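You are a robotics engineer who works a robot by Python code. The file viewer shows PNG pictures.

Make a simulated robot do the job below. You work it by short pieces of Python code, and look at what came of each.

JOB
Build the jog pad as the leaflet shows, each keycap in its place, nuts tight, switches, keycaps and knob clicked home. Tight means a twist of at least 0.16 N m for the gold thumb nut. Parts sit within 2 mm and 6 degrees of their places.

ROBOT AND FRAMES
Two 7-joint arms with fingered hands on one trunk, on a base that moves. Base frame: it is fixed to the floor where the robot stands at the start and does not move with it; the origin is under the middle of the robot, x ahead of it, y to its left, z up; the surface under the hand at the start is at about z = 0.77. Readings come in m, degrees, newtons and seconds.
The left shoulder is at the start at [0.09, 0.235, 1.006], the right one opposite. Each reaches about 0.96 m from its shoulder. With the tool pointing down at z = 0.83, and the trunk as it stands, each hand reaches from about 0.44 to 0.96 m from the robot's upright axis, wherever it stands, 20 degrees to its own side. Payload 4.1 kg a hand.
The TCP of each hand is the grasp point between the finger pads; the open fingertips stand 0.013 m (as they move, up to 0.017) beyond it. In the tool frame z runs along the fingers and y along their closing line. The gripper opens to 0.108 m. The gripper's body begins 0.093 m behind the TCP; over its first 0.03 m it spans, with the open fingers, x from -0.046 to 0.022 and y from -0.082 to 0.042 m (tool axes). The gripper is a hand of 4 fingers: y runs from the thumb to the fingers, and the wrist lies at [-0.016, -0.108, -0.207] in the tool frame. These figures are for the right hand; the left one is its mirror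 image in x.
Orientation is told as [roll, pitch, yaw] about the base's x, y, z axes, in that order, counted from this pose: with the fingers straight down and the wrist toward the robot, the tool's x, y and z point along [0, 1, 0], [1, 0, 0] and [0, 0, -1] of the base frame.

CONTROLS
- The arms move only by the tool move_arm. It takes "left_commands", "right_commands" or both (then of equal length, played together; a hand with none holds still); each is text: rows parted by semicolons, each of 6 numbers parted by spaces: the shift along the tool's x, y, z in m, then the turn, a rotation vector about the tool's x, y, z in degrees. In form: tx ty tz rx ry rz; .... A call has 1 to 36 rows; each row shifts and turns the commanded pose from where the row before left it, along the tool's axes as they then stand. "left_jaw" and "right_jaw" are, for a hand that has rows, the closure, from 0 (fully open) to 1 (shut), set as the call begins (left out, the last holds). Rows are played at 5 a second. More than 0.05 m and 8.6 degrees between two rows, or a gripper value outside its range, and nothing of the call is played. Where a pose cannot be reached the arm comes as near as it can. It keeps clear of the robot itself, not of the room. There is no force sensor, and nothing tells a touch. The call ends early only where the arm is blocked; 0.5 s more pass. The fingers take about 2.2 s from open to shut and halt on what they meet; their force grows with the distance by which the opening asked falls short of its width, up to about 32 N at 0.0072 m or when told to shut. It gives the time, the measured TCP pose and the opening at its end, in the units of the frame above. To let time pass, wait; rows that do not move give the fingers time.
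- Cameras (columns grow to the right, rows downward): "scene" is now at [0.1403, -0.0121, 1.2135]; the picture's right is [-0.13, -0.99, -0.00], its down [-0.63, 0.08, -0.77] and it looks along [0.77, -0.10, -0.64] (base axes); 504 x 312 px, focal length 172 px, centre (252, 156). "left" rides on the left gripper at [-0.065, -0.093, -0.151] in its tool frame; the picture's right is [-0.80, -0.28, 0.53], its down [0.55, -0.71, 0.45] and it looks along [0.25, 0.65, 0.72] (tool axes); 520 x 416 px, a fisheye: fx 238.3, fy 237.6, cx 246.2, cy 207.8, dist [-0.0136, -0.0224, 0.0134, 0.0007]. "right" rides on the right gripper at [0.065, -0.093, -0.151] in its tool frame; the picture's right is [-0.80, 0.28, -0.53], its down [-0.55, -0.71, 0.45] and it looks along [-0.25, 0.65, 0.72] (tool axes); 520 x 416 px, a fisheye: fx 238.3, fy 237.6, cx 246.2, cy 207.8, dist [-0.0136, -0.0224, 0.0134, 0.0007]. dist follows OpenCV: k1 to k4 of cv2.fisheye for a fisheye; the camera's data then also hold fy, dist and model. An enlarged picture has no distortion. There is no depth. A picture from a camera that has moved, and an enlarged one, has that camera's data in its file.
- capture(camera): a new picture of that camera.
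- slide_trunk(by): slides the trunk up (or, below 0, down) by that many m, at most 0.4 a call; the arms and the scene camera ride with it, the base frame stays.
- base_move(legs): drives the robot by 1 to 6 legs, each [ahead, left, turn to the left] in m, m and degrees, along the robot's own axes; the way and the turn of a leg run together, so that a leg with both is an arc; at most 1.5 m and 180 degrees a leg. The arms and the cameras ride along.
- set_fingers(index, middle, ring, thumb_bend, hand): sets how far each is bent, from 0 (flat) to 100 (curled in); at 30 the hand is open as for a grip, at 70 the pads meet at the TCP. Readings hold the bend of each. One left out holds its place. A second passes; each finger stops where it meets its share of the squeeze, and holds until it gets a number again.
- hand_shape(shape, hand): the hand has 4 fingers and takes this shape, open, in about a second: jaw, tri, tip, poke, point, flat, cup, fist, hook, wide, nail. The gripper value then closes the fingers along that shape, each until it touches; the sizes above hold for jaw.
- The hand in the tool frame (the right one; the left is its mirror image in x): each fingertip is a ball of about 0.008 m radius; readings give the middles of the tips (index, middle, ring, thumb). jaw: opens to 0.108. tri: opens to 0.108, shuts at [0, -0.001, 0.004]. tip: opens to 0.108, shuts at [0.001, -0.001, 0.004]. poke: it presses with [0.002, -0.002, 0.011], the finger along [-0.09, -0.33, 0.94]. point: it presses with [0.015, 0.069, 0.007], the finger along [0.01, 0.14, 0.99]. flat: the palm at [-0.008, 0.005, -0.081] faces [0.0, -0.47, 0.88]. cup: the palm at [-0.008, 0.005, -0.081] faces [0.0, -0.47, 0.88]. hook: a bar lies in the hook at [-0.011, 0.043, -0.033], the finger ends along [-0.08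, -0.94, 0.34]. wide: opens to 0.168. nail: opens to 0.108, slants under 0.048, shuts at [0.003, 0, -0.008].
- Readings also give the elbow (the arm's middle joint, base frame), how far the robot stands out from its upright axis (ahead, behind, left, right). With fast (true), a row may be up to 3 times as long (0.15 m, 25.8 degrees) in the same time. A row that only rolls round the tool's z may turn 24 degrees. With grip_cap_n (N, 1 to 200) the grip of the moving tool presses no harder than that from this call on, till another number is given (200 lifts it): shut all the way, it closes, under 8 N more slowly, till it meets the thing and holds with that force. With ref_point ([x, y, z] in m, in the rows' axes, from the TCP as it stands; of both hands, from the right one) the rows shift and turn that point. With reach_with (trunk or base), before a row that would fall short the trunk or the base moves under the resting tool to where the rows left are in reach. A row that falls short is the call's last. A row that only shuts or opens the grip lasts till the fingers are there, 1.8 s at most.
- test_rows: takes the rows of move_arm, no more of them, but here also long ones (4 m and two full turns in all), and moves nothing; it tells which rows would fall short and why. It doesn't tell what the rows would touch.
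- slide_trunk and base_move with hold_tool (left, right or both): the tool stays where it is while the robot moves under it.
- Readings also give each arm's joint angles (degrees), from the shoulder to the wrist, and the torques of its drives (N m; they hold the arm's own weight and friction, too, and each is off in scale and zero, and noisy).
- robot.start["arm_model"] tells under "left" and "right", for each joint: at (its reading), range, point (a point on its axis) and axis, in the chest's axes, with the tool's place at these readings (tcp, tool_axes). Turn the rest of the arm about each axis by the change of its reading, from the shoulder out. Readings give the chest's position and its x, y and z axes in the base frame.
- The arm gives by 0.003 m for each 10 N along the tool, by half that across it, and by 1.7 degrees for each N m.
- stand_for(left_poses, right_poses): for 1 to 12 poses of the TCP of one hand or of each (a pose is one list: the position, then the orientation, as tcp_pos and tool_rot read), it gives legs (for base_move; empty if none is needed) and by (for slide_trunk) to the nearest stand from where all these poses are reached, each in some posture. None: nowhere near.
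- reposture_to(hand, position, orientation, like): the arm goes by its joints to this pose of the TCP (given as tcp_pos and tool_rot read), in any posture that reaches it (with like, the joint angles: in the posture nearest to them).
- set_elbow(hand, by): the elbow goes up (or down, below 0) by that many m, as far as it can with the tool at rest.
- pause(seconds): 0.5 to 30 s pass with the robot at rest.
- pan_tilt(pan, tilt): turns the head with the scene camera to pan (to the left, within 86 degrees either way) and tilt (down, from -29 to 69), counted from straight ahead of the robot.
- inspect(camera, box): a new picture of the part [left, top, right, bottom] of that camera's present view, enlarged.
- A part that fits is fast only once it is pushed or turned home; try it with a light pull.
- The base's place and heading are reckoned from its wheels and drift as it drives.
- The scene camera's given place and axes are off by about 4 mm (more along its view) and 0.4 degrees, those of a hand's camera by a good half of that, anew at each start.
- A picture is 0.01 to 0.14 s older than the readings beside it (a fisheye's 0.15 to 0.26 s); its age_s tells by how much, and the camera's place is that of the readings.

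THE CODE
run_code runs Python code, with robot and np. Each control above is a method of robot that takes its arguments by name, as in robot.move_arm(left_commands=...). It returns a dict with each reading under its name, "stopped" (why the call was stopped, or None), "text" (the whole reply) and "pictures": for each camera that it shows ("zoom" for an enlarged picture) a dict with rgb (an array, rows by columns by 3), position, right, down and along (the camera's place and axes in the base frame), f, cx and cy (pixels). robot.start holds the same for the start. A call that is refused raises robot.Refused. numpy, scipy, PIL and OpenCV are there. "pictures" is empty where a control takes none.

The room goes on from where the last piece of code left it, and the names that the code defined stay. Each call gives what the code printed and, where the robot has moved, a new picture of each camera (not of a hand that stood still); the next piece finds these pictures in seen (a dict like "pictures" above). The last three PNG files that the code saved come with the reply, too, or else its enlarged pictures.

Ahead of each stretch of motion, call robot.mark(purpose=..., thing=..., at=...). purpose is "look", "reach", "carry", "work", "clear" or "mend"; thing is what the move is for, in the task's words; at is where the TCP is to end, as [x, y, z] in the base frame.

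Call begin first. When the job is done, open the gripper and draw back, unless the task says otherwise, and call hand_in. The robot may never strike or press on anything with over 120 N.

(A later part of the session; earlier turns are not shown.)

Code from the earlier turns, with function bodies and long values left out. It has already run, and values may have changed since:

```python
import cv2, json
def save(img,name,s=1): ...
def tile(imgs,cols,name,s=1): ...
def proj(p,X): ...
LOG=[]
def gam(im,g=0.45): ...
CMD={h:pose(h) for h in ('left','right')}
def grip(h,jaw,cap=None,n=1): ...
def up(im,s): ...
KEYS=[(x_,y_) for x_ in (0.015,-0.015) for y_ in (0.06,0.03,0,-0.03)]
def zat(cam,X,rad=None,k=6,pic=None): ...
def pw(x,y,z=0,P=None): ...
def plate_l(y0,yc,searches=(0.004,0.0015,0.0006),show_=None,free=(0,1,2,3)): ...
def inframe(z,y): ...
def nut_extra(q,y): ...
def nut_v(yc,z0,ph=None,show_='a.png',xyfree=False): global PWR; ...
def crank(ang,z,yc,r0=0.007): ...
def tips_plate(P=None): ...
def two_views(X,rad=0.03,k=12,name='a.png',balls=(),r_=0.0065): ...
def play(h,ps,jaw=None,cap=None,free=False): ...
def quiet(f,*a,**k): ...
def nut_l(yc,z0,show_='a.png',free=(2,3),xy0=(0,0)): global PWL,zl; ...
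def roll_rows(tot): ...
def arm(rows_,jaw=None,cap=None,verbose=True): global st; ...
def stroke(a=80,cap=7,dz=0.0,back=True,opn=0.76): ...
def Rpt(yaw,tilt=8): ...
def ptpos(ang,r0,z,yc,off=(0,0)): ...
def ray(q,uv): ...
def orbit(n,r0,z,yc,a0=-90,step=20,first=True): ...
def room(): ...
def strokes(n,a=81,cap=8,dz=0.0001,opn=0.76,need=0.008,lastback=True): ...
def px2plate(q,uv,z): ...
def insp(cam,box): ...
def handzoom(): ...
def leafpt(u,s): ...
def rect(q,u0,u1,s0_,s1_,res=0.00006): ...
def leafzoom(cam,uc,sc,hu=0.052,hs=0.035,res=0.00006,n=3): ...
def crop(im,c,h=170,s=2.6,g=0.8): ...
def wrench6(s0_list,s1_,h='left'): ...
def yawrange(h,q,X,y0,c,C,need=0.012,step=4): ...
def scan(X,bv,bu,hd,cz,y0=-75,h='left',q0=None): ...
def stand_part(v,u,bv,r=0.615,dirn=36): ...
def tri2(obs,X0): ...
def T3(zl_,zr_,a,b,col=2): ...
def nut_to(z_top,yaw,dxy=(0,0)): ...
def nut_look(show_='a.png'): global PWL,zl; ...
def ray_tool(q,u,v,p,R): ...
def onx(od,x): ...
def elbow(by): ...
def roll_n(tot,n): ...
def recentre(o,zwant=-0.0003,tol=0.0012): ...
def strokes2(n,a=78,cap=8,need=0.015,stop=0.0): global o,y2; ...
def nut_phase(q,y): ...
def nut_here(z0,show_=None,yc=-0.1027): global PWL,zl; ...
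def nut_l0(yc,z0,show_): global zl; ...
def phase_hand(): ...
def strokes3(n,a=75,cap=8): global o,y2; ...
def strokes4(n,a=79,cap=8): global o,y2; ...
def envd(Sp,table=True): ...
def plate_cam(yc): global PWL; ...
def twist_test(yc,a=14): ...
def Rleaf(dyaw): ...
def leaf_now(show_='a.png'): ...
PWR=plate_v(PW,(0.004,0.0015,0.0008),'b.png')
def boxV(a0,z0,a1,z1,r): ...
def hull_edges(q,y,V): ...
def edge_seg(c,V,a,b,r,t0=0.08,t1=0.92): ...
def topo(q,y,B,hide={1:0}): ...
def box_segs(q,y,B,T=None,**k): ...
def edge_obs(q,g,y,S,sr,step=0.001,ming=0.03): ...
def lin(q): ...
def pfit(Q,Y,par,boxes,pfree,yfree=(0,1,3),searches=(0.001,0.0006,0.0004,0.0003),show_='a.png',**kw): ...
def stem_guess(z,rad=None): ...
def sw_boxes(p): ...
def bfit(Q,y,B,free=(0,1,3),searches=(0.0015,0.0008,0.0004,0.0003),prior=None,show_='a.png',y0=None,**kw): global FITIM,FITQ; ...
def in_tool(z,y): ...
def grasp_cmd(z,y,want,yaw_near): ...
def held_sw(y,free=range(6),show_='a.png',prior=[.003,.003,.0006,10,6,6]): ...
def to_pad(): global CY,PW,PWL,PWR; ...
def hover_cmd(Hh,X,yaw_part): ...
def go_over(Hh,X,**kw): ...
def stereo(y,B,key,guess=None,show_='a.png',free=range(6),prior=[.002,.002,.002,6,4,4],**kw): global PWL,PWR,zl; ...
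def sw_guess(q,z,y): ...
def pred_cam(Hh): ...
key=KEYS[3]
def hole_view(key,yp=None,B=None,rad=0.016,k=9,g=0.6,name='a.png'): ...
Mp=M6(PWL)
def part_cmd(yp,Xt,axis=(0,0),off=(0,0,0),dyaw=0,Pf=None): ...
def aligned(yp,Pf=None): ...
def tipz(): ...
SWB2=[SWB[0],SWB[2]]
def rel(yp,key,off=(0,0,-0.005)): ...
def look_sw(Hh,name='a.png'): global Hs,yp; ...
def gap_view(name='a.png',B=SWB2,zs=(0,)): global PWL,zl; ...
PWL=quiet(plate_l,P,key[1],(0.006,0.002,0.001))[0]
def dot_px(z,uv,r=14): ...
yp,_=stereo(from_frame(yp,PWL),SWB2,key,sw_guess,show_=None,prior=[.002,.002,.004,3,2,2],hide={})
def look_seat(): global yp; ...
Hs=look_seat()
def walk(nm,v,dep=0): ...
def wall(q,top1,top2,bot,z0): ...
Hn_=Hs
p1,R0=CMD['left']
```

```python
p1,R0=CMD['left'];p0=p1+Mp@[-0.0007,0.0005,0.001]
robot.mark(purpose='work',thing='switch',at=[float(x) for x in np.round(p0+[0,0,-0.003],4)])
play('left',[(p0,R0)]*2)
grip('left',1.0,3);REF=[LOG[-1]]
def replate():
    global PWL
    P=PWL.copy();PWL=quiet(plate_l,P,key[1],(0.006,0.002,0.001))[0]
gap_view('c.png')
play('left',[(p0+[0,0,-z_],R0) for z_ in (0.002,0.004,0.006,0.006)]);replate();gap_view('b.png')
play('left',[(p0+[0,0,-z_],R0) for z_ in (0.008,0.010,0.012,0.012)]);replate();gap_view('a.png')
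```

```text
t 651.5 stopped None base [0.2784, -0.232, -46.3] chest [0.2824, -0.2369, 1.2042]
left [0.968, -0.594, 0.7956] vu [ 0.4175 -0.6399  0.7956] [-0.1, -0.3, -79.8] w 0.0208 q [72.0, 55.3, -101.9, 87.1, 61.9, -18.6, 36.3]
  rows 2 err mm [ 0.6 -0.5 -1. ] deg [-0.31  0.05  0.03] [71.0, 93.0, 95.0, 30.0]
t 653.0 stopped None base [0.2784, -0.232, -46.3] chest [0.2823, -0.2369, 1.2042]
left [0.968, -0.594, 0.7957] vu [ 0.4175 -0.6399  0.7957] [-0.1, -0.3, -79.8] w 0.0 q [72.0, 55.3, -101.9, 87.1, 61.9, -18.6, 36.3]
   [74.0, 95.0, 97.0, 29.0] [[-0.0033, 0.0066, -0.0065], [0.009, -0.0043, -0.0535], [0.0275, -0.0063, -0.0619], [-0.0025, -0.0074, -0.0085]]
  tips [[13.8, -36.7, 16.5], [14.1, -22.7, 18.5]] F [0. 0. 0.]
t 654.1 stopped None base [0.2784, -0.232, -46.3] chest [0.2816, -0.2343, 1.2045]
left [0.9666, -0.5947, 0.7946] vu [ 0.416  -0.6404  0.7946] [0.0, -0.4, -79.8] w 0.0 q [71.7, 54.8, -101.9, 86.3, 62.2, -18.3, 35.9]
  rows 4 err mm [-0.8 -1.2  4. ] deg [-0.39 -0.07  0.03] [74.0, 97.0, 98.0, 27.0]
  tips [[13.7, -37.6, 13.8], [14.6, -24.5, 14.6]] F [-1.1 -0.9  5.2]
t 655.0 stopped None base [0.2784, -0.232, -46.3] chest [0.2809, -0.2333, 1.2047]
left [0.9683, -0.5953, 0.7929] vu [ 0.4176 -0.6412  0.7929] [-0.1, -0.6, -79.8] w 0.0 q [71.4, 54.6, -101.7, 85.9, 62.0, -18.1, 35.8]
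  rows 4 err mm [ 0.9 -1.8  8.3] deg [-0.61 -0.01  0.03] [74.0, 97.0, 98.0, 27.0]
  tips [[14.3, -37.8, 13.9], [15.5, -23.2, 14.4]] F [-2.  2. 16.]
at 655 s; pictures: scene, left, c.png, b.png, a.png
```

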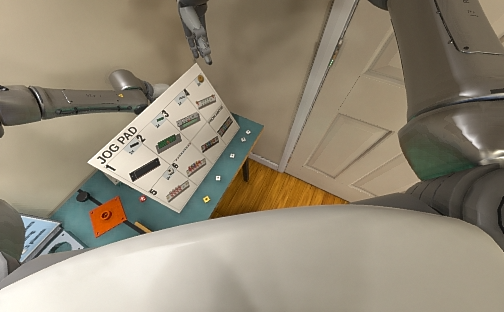

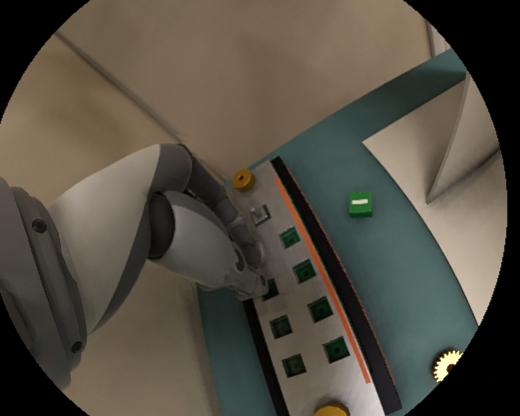

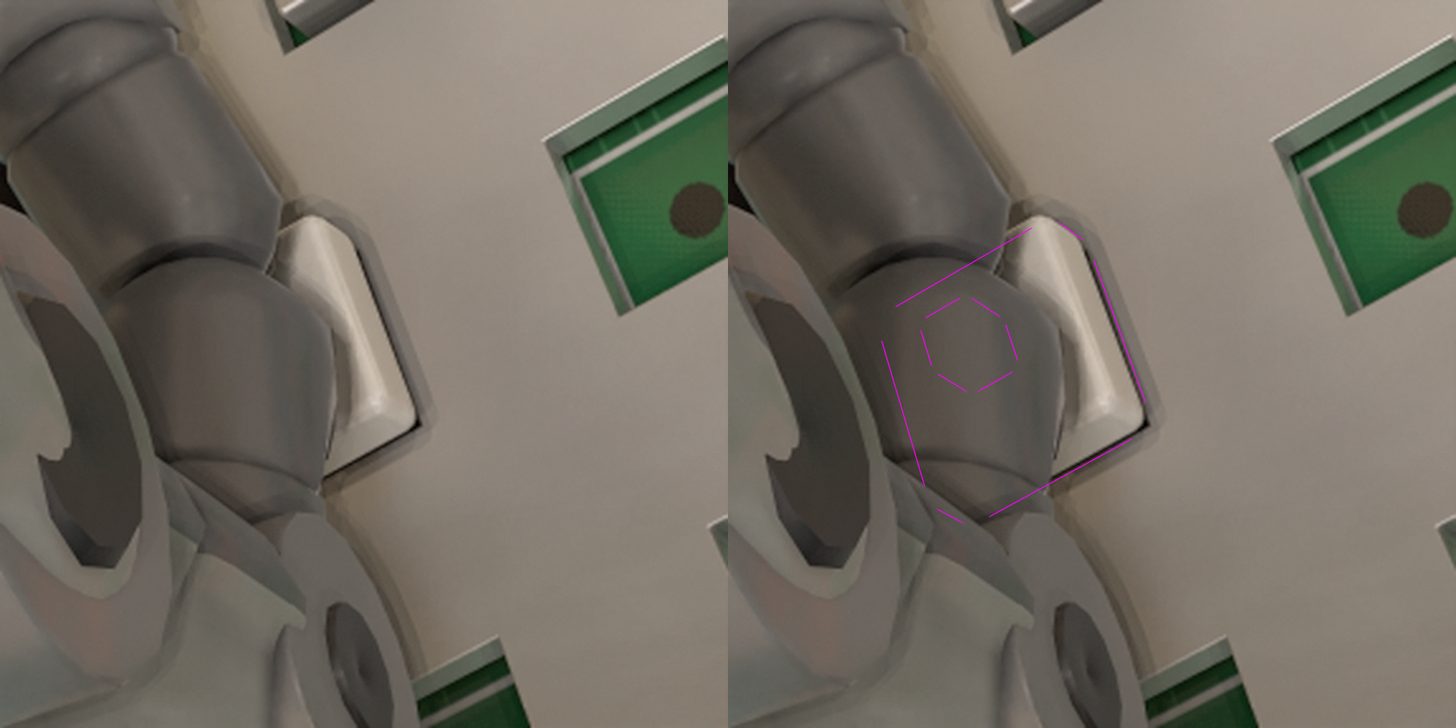

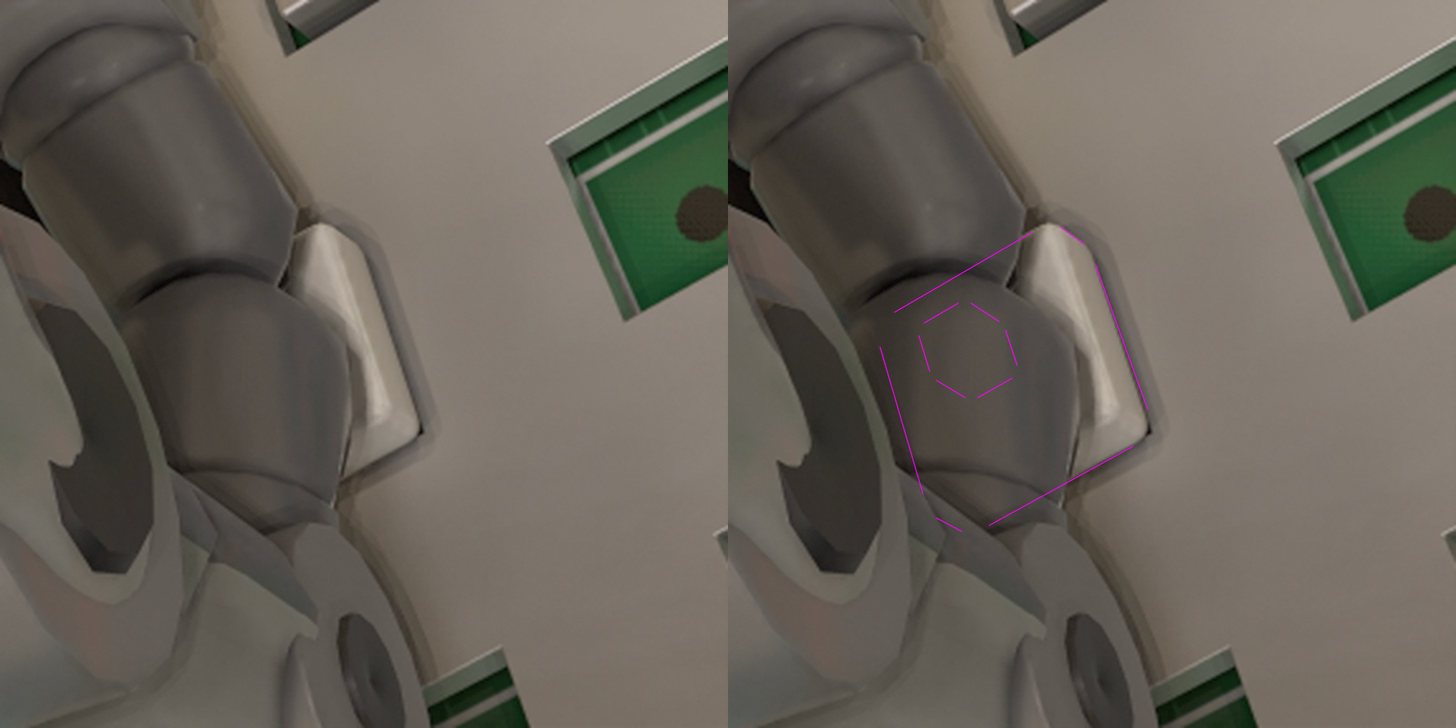

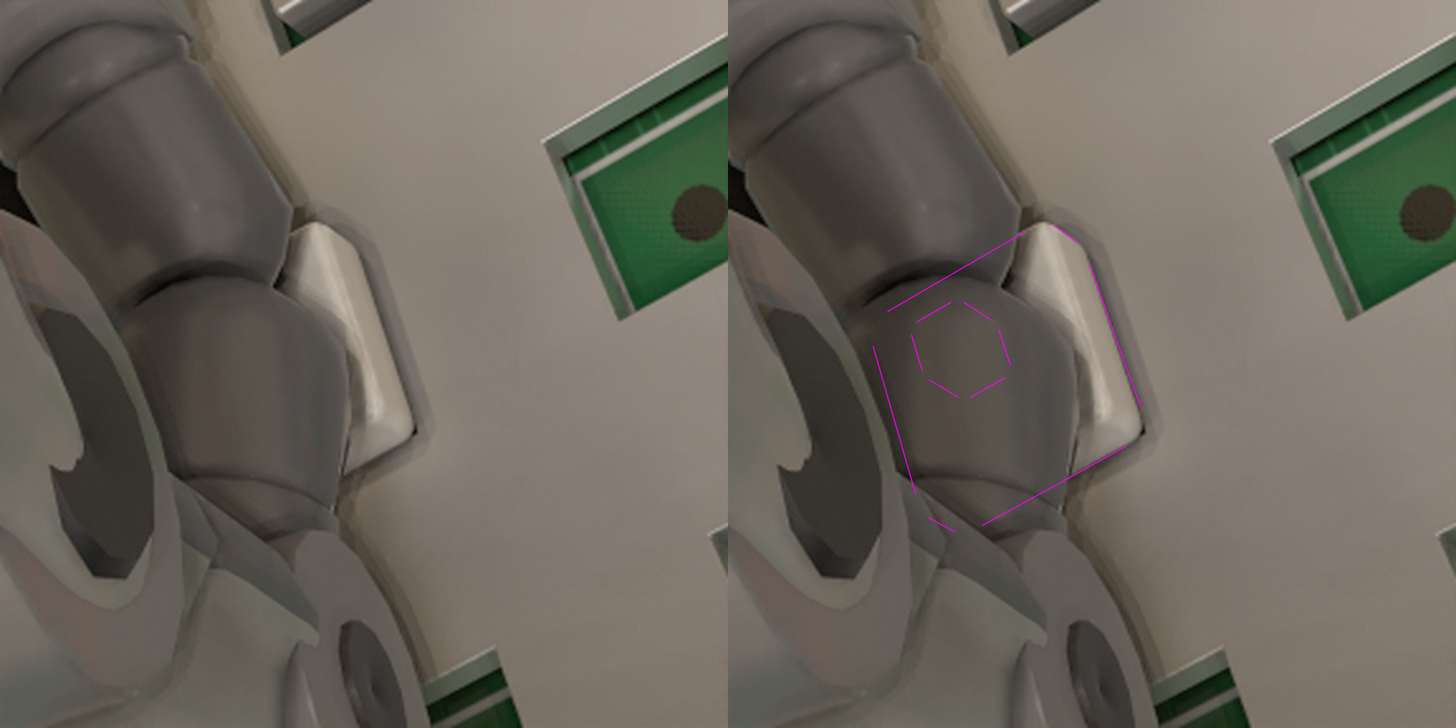

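```python
play('left',[(p0+[0,0,-z_],R0) for z_ in (0.009,0.006,0.003,0.001,0,0)]);replate();gap_view('a.png')
```

```text
t 656.4 stopped None base [0.2784, -0.232, -46.3] chest [0.2826, -0.2349, 1.2041]
left [0.9664, -0.5945, 0.7963] vu [ 0.4158 -0.6402  0.7963] [-0.2, -0.3, -79.8] w 0.0 q [71.8, 55.3, -101.6, 87.1, 62.1, -18.8, 36.0]
  rows 6 err mm [-1.  -1.  -0.3] deg [-0.33  0.14  0.03] [74.0, 97.0, 98.0, 27.0]
  tips [[14.3, -35.9, 16.8], [13.6, -22.1, 17.9]] F [0.  0.6 0.3]
at 656 s; pictures: scene, left, a.png
```

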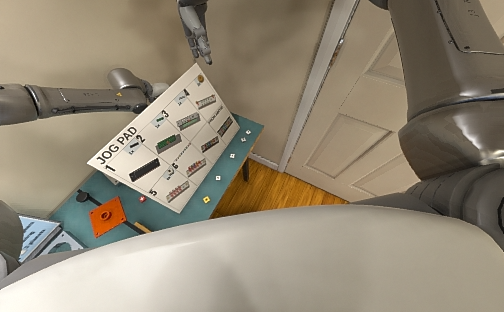

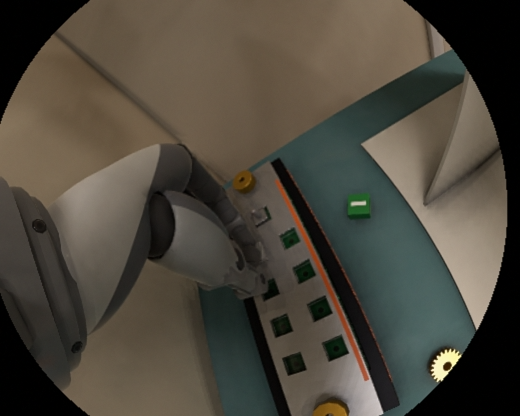

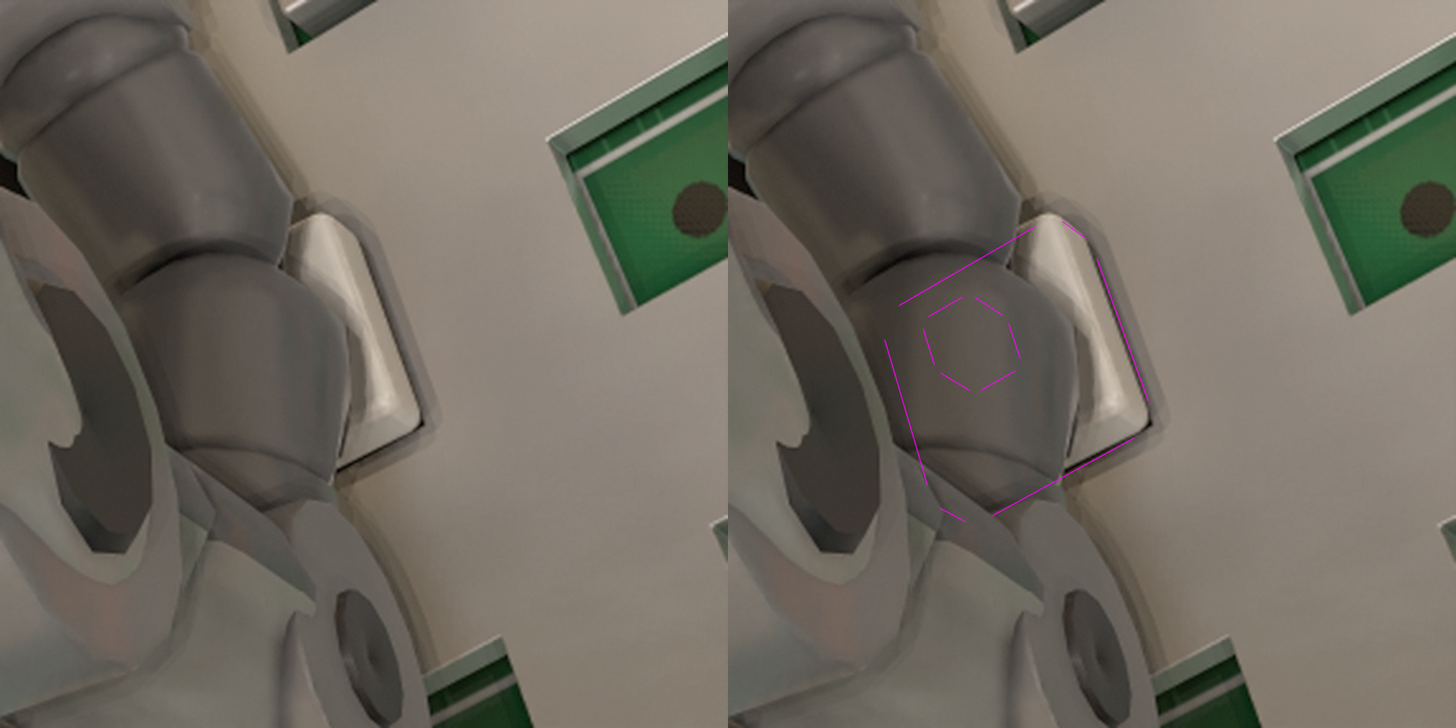

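```python
grip('left',0.8,4);look_seat();hole_view(key,yp,SWB2)
```

```text
t 657.9 stopped None base [0.2784, -0.232, -46.3] chest [0.2826, -0.2349, 1.2041]
left [0.9664, -0.5946, 0.7963] vu [ 0.4158 -0.6403  0.7963] [-0.2, -0.3, -79.8] w 0.0221 q [71.8, 55.3, -101.6, 87.1, 62.0, -18.8, 36.1]
   [70.0, 94.0, 95.0, 30.0] [[-0.0018, 0.0186, -0.0069], [0.0088, -0.0046, -0.0525], [0.0266, -0.007, -0.06], [-0.0001, -0.0194, -0.0097]]
295] n 261 inl 251 med 0.031 |    ] n 335 inl 309 med 0.076
bfit [  0.0152  -0.0297   0.0016 -89.9247   0.0881   0.3792] (122, 113, 0.026)
  rel key mm [0.23 0.3  1.57] yaw 0.1 axis [-0.4 -0.1] | in tool [-1.3 -0.6  8.3] | mono [0.21 0.29 1.56]
  tips [[15.7, -48.9, 16.8], [16.0, -10.9, 19.5]] F [ 0.   0.2 -0.5]
at 658 s; pictures: scene, left, a.png
```

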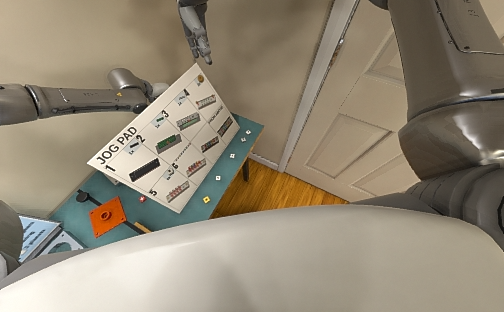

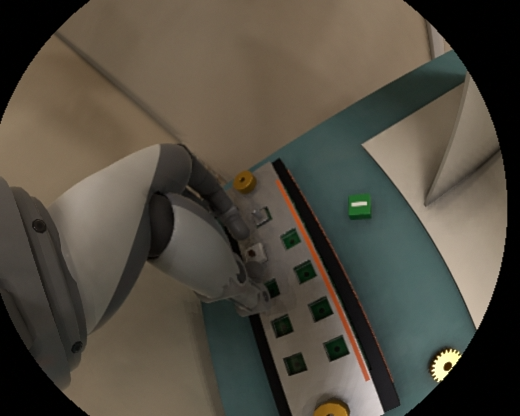

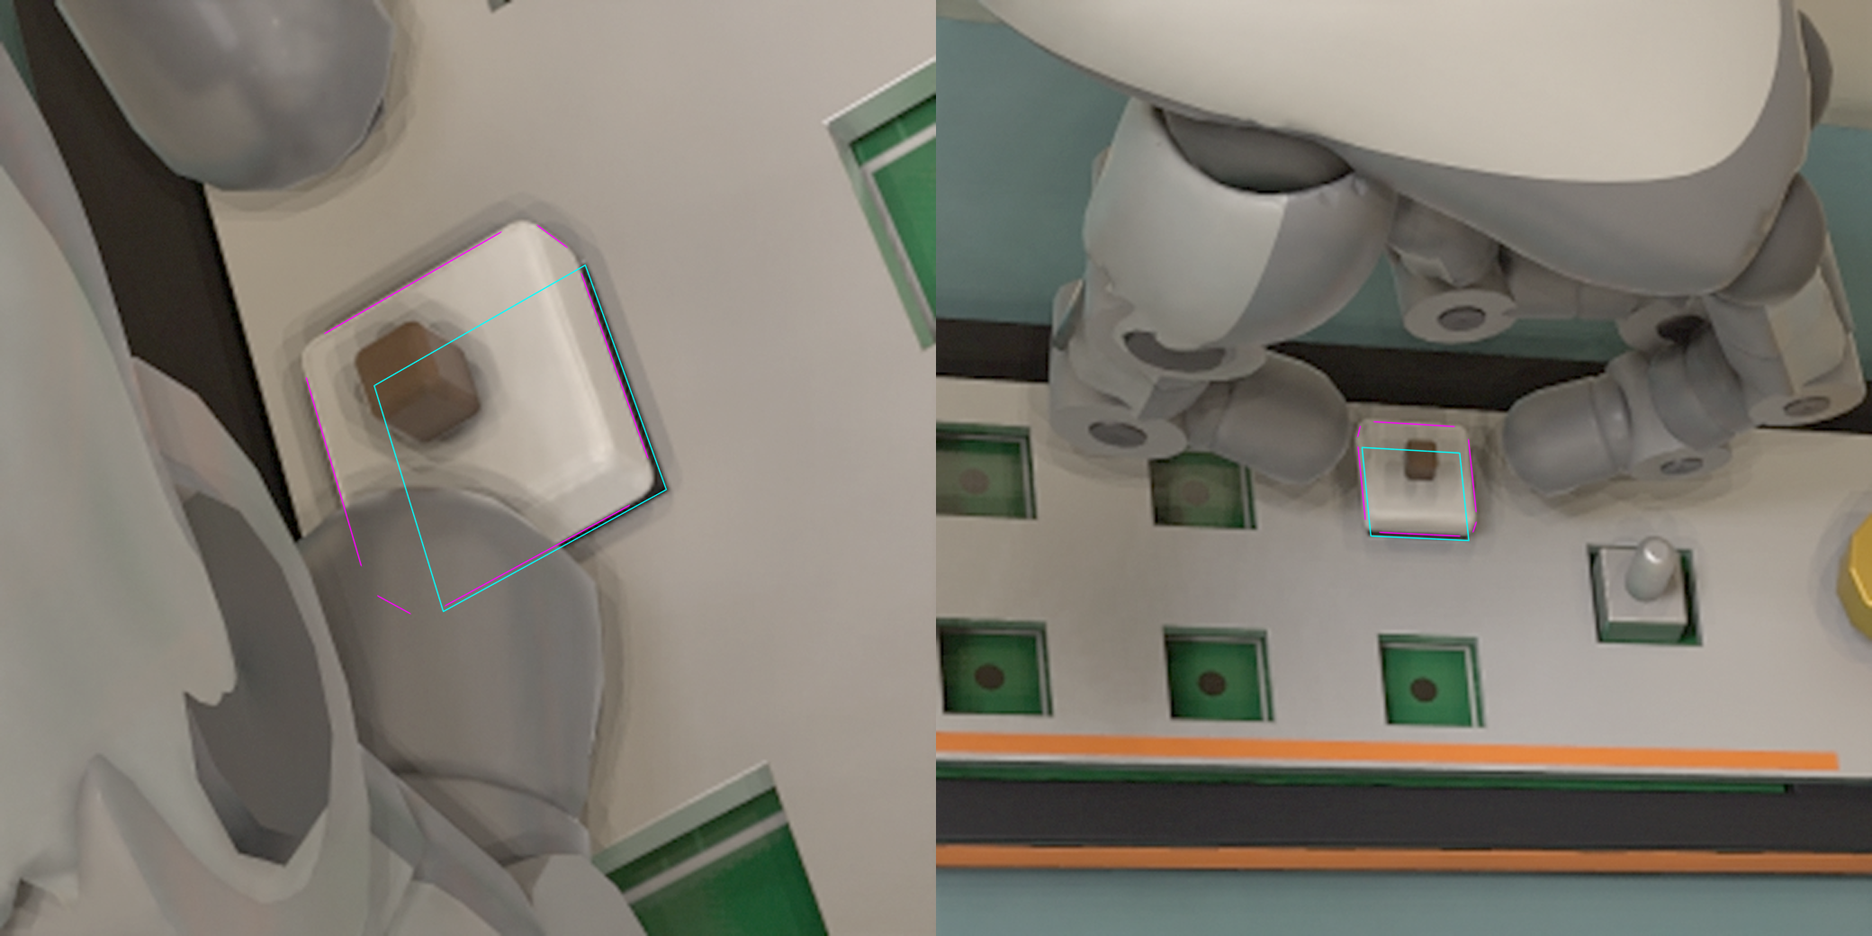

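```python
def dots(ks=(0,1,4,5,6,7),cams=('left',),n_=2):
    o=[]
    for k in ks:
        for cam in cams:
            P=PWL if cam=='left' else PWR
            zs=[zat(cam,pw(*KEYS[k],-0.002,P),k=6) for _ in range(n_)];z=zs[0];g=np.mean([z_['rgb'] for z_ in zs],0);q=inframe(z,P)
            X=np.array([KEYS[k][0]+0.0003,KEYS[k][1]+0.0006,-0.004]);n=61;xs=np.linspace(-0.003,0.003,n);G_=np.array([[a,b,0] for a in xs for b in xs])+X;uv=proj(q,G_).astype(np.float32).reshape(n,n,2)
            rg=cv2.remap(g.astype(np.float32),uv[...,0],uv[...,1],cv2.INTER_LINEAR);s=rg[...,1]/(rg[...,0]+1e-3);rr=np.hypot(*np.meshgrid(xs,xs));lo,hi=np.median(s[rr<0.001]),np.median(s[(rr>0.0026)&(rr<0.003)]);w=np.clip((hi-s)/(hi-lo),0,1);w[rr>0.003]=0;w=np.clip((w-0.25)*2,0,1)
            c=(G_*w.reshape(-1,1)).sum(0)/w.sum();d=c-q['position'];print(k,cam,np.round((c[:2]-KEYS[k])*1000,2),np.round(d[:2]/d[2],2))
dots()
zs=[zat('right',pw(0,s_,0,PWR),k=8) for s_ in (0.09,0,-0.09)];tile([up(gam(z['rgb'],0.5),2) for z in zs],3,'a.png',0.64)
```

```text
0 left [0.31 0.72] [-0.38 -0.  ]
1 left [0.32 0.77] [-0.38  0.18]
4 left [0.42 0.62] [-0.2 -0. ]
5 left [0.47 0.76] [-0.2   0.18]
6 left [0.43 0.8 ] [-0.2   0.36]
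7 left [0.34 0.83] [-0.2   0.55]
at 658 s; pictures: a.png
```

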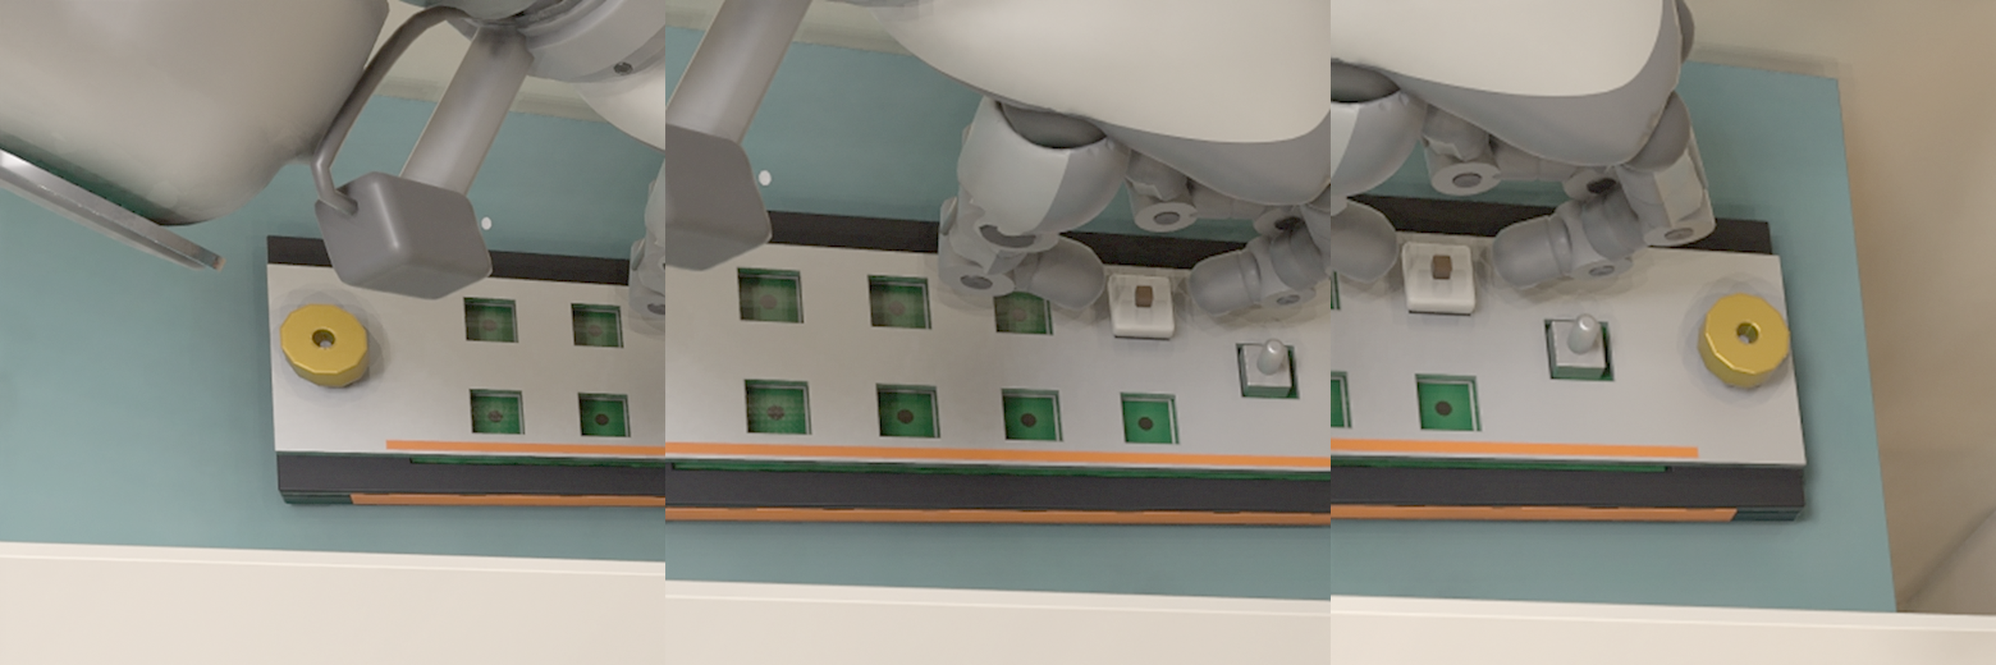

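```python
p1,R0=CMD['left'];t_=tipz()
pg_=p1+Mp@[-0.0003,0.0005,0.0088-t_[:,2].mean()/1000];print(pg_-p1)
robot.mark(purpose='work',thing='switch',at=[float(x) for x in np.round(pg_+[0,0,0.002],4)])
REF=[LOG[-1]]
play('left',[(p1+(pg_-p1)*s_,R0) for s_ in (0.3,0.6,0.85,1,1)]);look_seat()
grip('left',1.0,3);look_seat()
for i in range(3):
    p1,R0=CMD['left'];play('left',[(p1+[0,0,0.0006],R0)]*2);look_seat()
hole_view(key,yp,SWB2)
```

```text
[-0.0003  0.0004 -0.0094]
t 659.0 stopped None base [0.2784, -0.232, -46.3] chest [0.2825, -0.2349, 1.2041]
left [0.9677, -0.5935, 0.7879] vu [ 0.4172 -0.6394  0.7879] [-0.3, -0.3, -79.9] w 0.0225 q [70.8, 54.6, -101.4, 86.0, 61.4, -18.3, 36.0]
  rows 5 err mm [ 0.6 -0.5  0.6] deg [-0.35  0.24 -0.07] [70.0, 93.0, 95.0, 30.0]
366] n 258 inl 254 med 0.029 |    ] n 334 inl 299 med 0.082
bfit [  0.0153  -0.0298   0.0014 -89.9674   0.0498   0.5044] (127, 121, 0.041)
  rel key mm [0.28 0.17 1.42] yaw 0.0 axis [-0.5 -0.1] | in tool [-1.5 -0.1 -0.1] | mono [0.27 0.17 1.44]
  tips [[15.8, -48.5, 8.2], [16.0, -10.5, 11.0]] F [-0.8 -1.6 -0.8]
t 660.1 stopped None base [0.2784, -0.232, -46.3] chest [0.2826, -0.235, 1.2041]
left [0.9677, -0.5935, 0.7876] vu [ 0.4172 -0.6394  0.7876] [-0.2, -0.3, -79.8] w 0.0122 q [70.8, 54.6, -101.4, 86.0, 61.5, -18.3, 36.0]
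   [72.0, 95.0, 96.0, 30.0] [[-0.0019, 0.0137, -0.0083], [0.0097, -0.0031, -0.0541], [0.0273, -0.0068, -0.0621], [-0.0011, -0.0146, -0.009]]
1921] n 258 inl 255 med 0.03 |    ] n 336 inl 304 med 0.083
bfit [  0.0152  -0.0297   0.0014 -89.8314  -5.9213   0.9898] (96, 78, 0.032)
  rel key mm [0.16 0.32 1.43] yaw 0.2 axis [-1.   5.9] | in tool [-1.7  0.1 -0.6] | mono [0.29 0.01 0.92]
  tips [[15.6, -43.2, 9.2], [15.3, -14.9, 9.8]] F [ 0.4 -0.5  1.6]
t 660.7 stopped None base [0.2784, -0.232, -46.3] chest [0.2824, -0.235, 1.2041]
left [0.9677, -0.5936, 0.7882] vu [ 0.4172 -0.6395  0.7882] [-0.2, -0.3, -79.8] w 0.0104 q [70.8, 54.6, -101.4, 86.0, 61.5, -18.4, 36.0]
  rows 2 err mm [ 0.6 -0.6  0.3] deg [-0.33  0.14  0.03] [72.0, 97.0, 99.0, 30.0]
696] n 256 inl 250 med 0.026 |    ] n 337 inl 308 med 0.081
bfit [  0.0149  -0.0293   0.0018 -90.0435  -7.0992   1.3339] (93, 71, 0.034)
  rel key mm [-0.11  0.66  1.79] yaw -0.0 axis [-1.3  7.1] | in tool [-1.9 -0.8 -0.9] | mono [-0.02  0.93  1.37]
  tips [[13.9, -42.9, 9.2], [15.3, -15.6, 9.9]] F [-0.7 -2.4  1.6]
t 661.4 stopped None base [0.2784, -0.232, -46.3] chest [0.2826, -0.2349, 1.2041]
left [0.9672, -0.5949, 0.7885] vu [ 0.4166 -0.6407  0.7885] [-0.2, -0.2, -79.8] w 0.0103 q [70.9, 54.6, -101.4, 86.0, 61.6, -18.4, 35.9]
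  rows 2 err mm [ 0.1 -1.9  0. ] deg [-0.23  0.16  0.03] [72.0, 97.0, 99.0, 30.0]
28 ] n 254 inl 251 med 0.026 |    ] n 339 inl 303 med 0.087
bfit [  0.0149  -0.0293   0.0014 -89.8091  -6.8392   3.251 ] (94, 64, 0.041)
  rel key mm [-0.06  0.66  1.38] yaw 0.2 axis [-3.3  6.8] | in tool [-1.3 -0.8 -0.1] | mono [0.09 0.42 0.8 ]
  tips [[13.4, -42.9, 9.5], [14.8, -15.6, 10.2]] F [ 0.  -0.1  2.1]
t 661.8 stopped None base [0.2784, -0.232, -46.3] chest [0.2826, -0.2349, 1.2041]
left [0.9675, -0.5954, 0.7907] vu [ 0.4168 -0.6412  0.7907] [-0.2, -0.3, -79.8] w 0.0101 q [70.9, 54.7, -101.2, 86.3, 61.3, -18.6, 36.2]
  rows 2 err mm [ 0.4 -2.4  1.6] deg [-0.33  0.14  0.03] [72.0, 97.0, 99.0, 30.0]
553] n 256 inl 253 med 0.026 |    ] n 338 inl 305 med 0.086
bfit [  0.0148  -0.0287   0.0023 -89.479   -7.6472   5.3411] (86, 54, 0.071)
  rel key mm [-0.25  1.28  2.25] yaw 0.5 axis [-5.4  7.5] | in tool [-1.3 -1.6  0.1] | mono [-0.13  0.83  1.71]
  tips [[13.5, -41.9, 9.0], [14.6, -15.7, 11.4]] F [-1.3 -1.6  0.8]
at 662 s; pictures: scene, left, a.png
```

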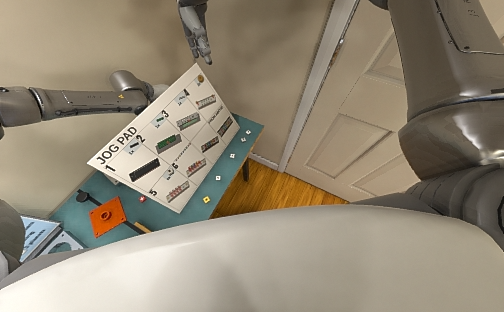

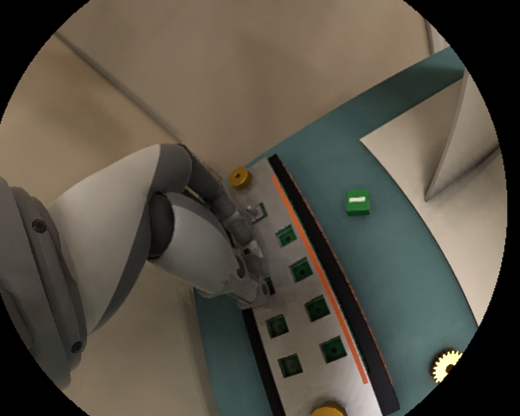

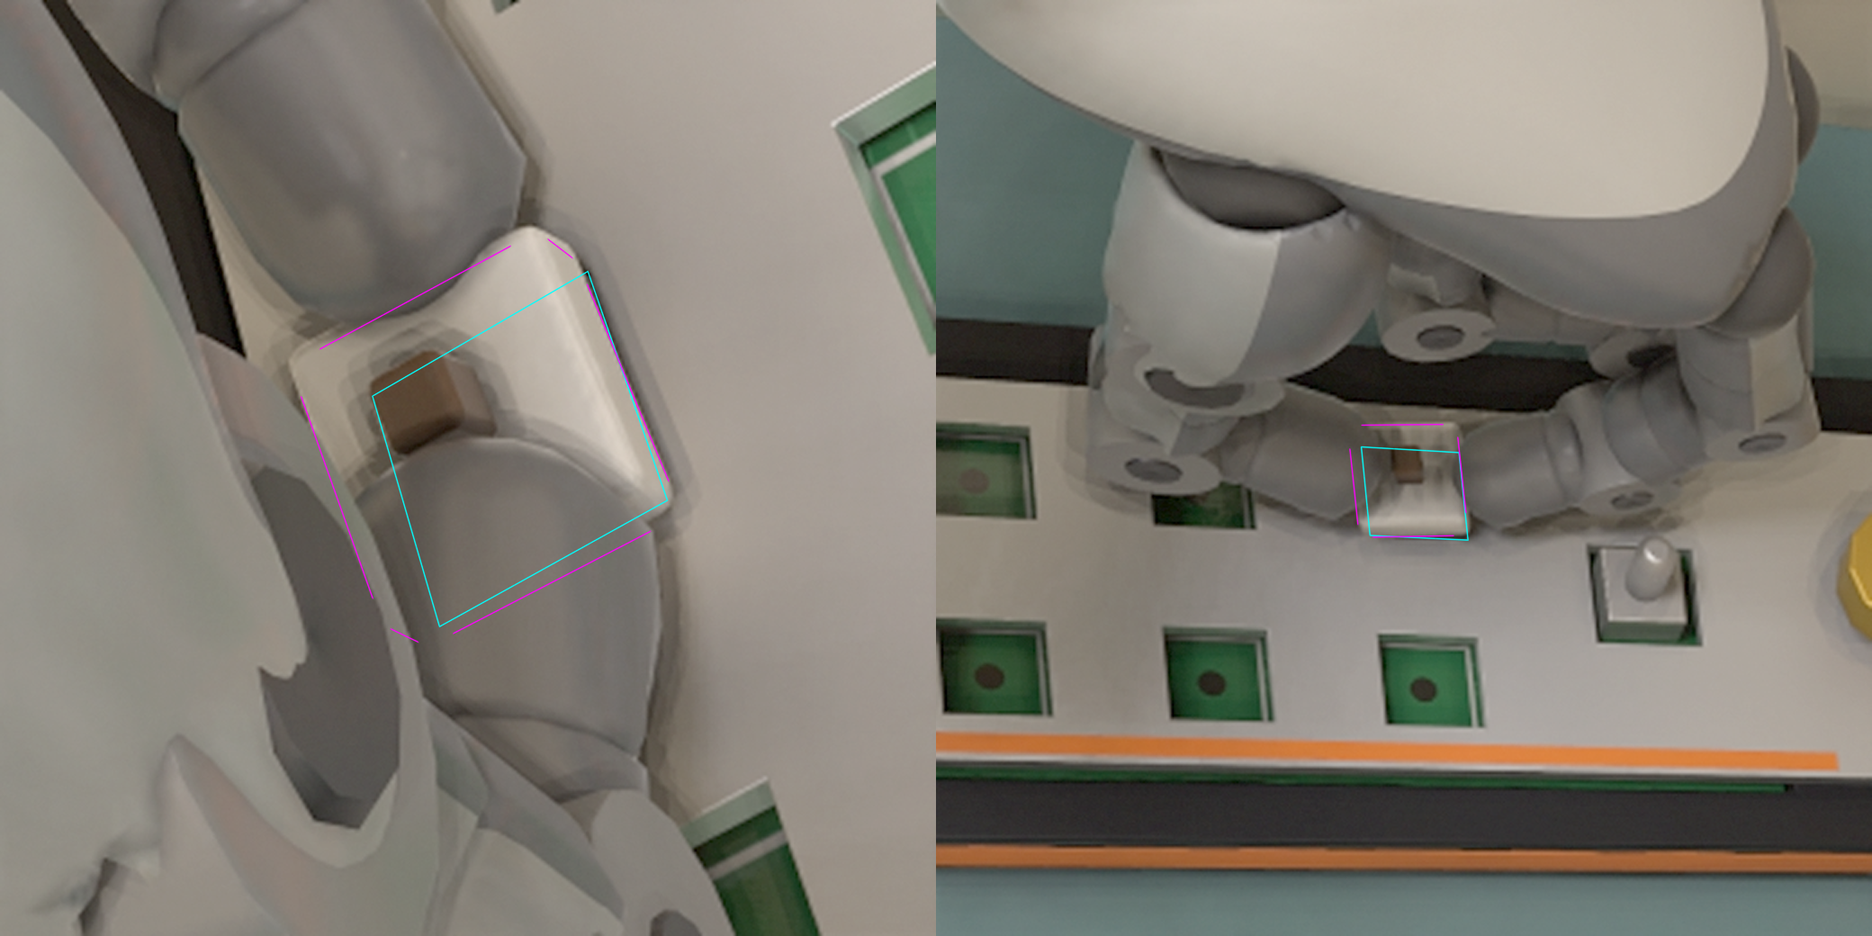

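```python
for i in range(2):
    p1,R0=CMD['left'];play('left',[(p1+[0,0,0.0007],R0)]*2);look_seat()
hole_view(key,yp,SWB2)
```

```text
t 662.3 stopped None base [0.2784, -0.232, -46.3] chest [0.2827, -0.2351, 1.2041]
left [0.9669, -0.5941, 0.7897] vu [ 0.4164 -0.6399  0.7897] [-0.2, -0.2, -79.8] w 0.0096 q [71.0, 54.9, -101.2, 86.5, 61.3, -18.7, 36.2]
  rows 2 err mm [-0.2 -1.1 -0.1] deg [-0.23  0.16  0.03] [72.0, 97.0, 99.0, 30.0]
747] n 257 inl 254 med 0.024 |    ] n 332 inl 302 med 0.081
bfit [  0.014   -0.0276   0.0041 -88.0207  -3.5722   5.4945] (89, 51, 0.11)
  rel key mm [-0.97  2.41  4.09] yaw 2.0 axis [-5.6  3.4] | in tool [-1.9 -2.7 -1.6] | mono [-0.34  1.23  2.22]
  tips [[13.4, -41.8, 9.1], [14.5, -15.6, 11.5]] F [-0.8 -3.  -1.4]
t 662.8 stopped None base [0.2784, -0.232, -46.3] chest [0.2826, -0.2351, 1.2041]
left [0.967, -0.5941, 0.7898] vu [ 0.4164 -0.6399  0.7898] [-0.2, -0.3, -79.8] w 0.0095 q [70.9, 54.9, -101.2, 86.5, 61.3, -18.7, 36.2]
  rows 2 err mm [-0.1 -1.1 -0.7] deg [-0.33  0.14  0.03] [72.0, 97.0, 99.0, 30.0]
772] n 259 inl 256 med 0.027 |    ] n 337 inl 302 med 0.083
bfit [  0.0146  -0.0283   0.0033 -90.3989  -9.6111   6.5   ] (82, 52, 0.096)
  rel key mm [-0.44  1.72  3.26] yaw -0.4 axis [-6.4  9.5] | in tool [-1.4 -1.7 -0. ] | mono [-0.78  2.01  3.84]
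  tips [[13.4, -41.5, 9.8], [14.5, -15.4, 12.2]] F [-0.4 -2.6 -1.3]
at 663 s; pictures: scene, a.png
```

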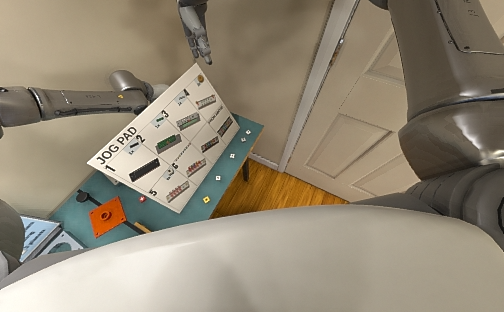

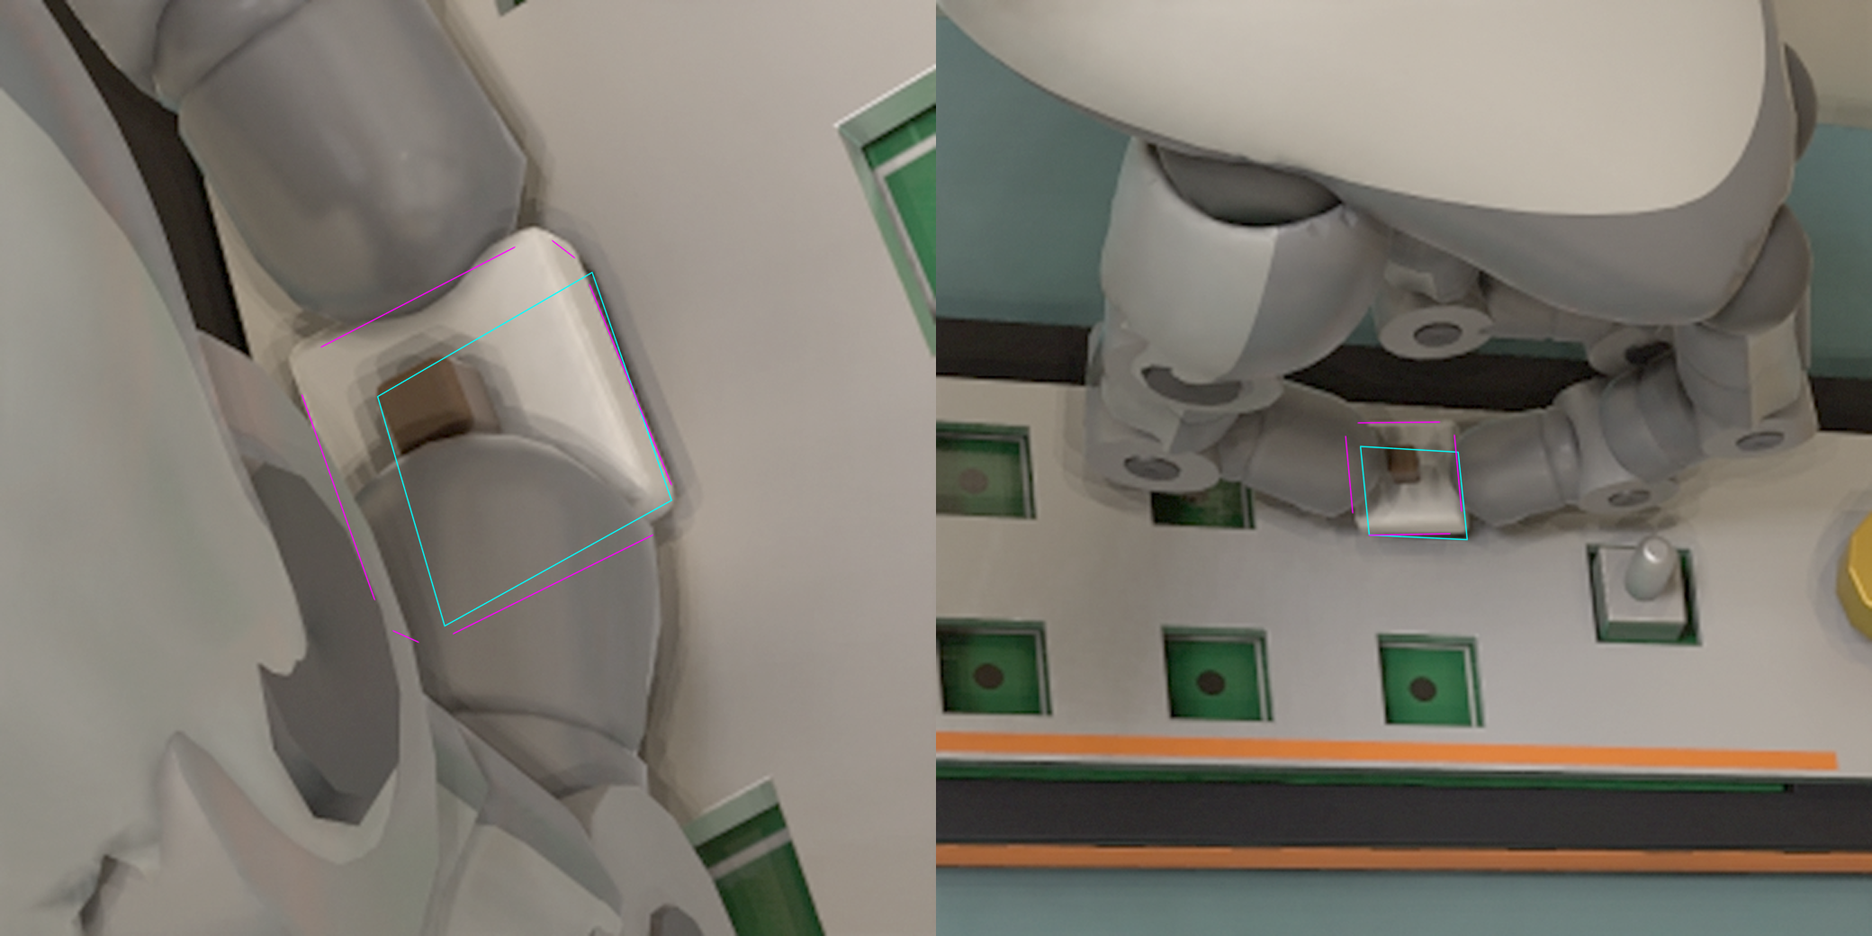

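```python
pr_=robot.capture(camera='right')['pictures']['right'];save(up(pr_['rgb'],3),'c.png',1)
```

```text
at 663 s; pictures: c.png
```

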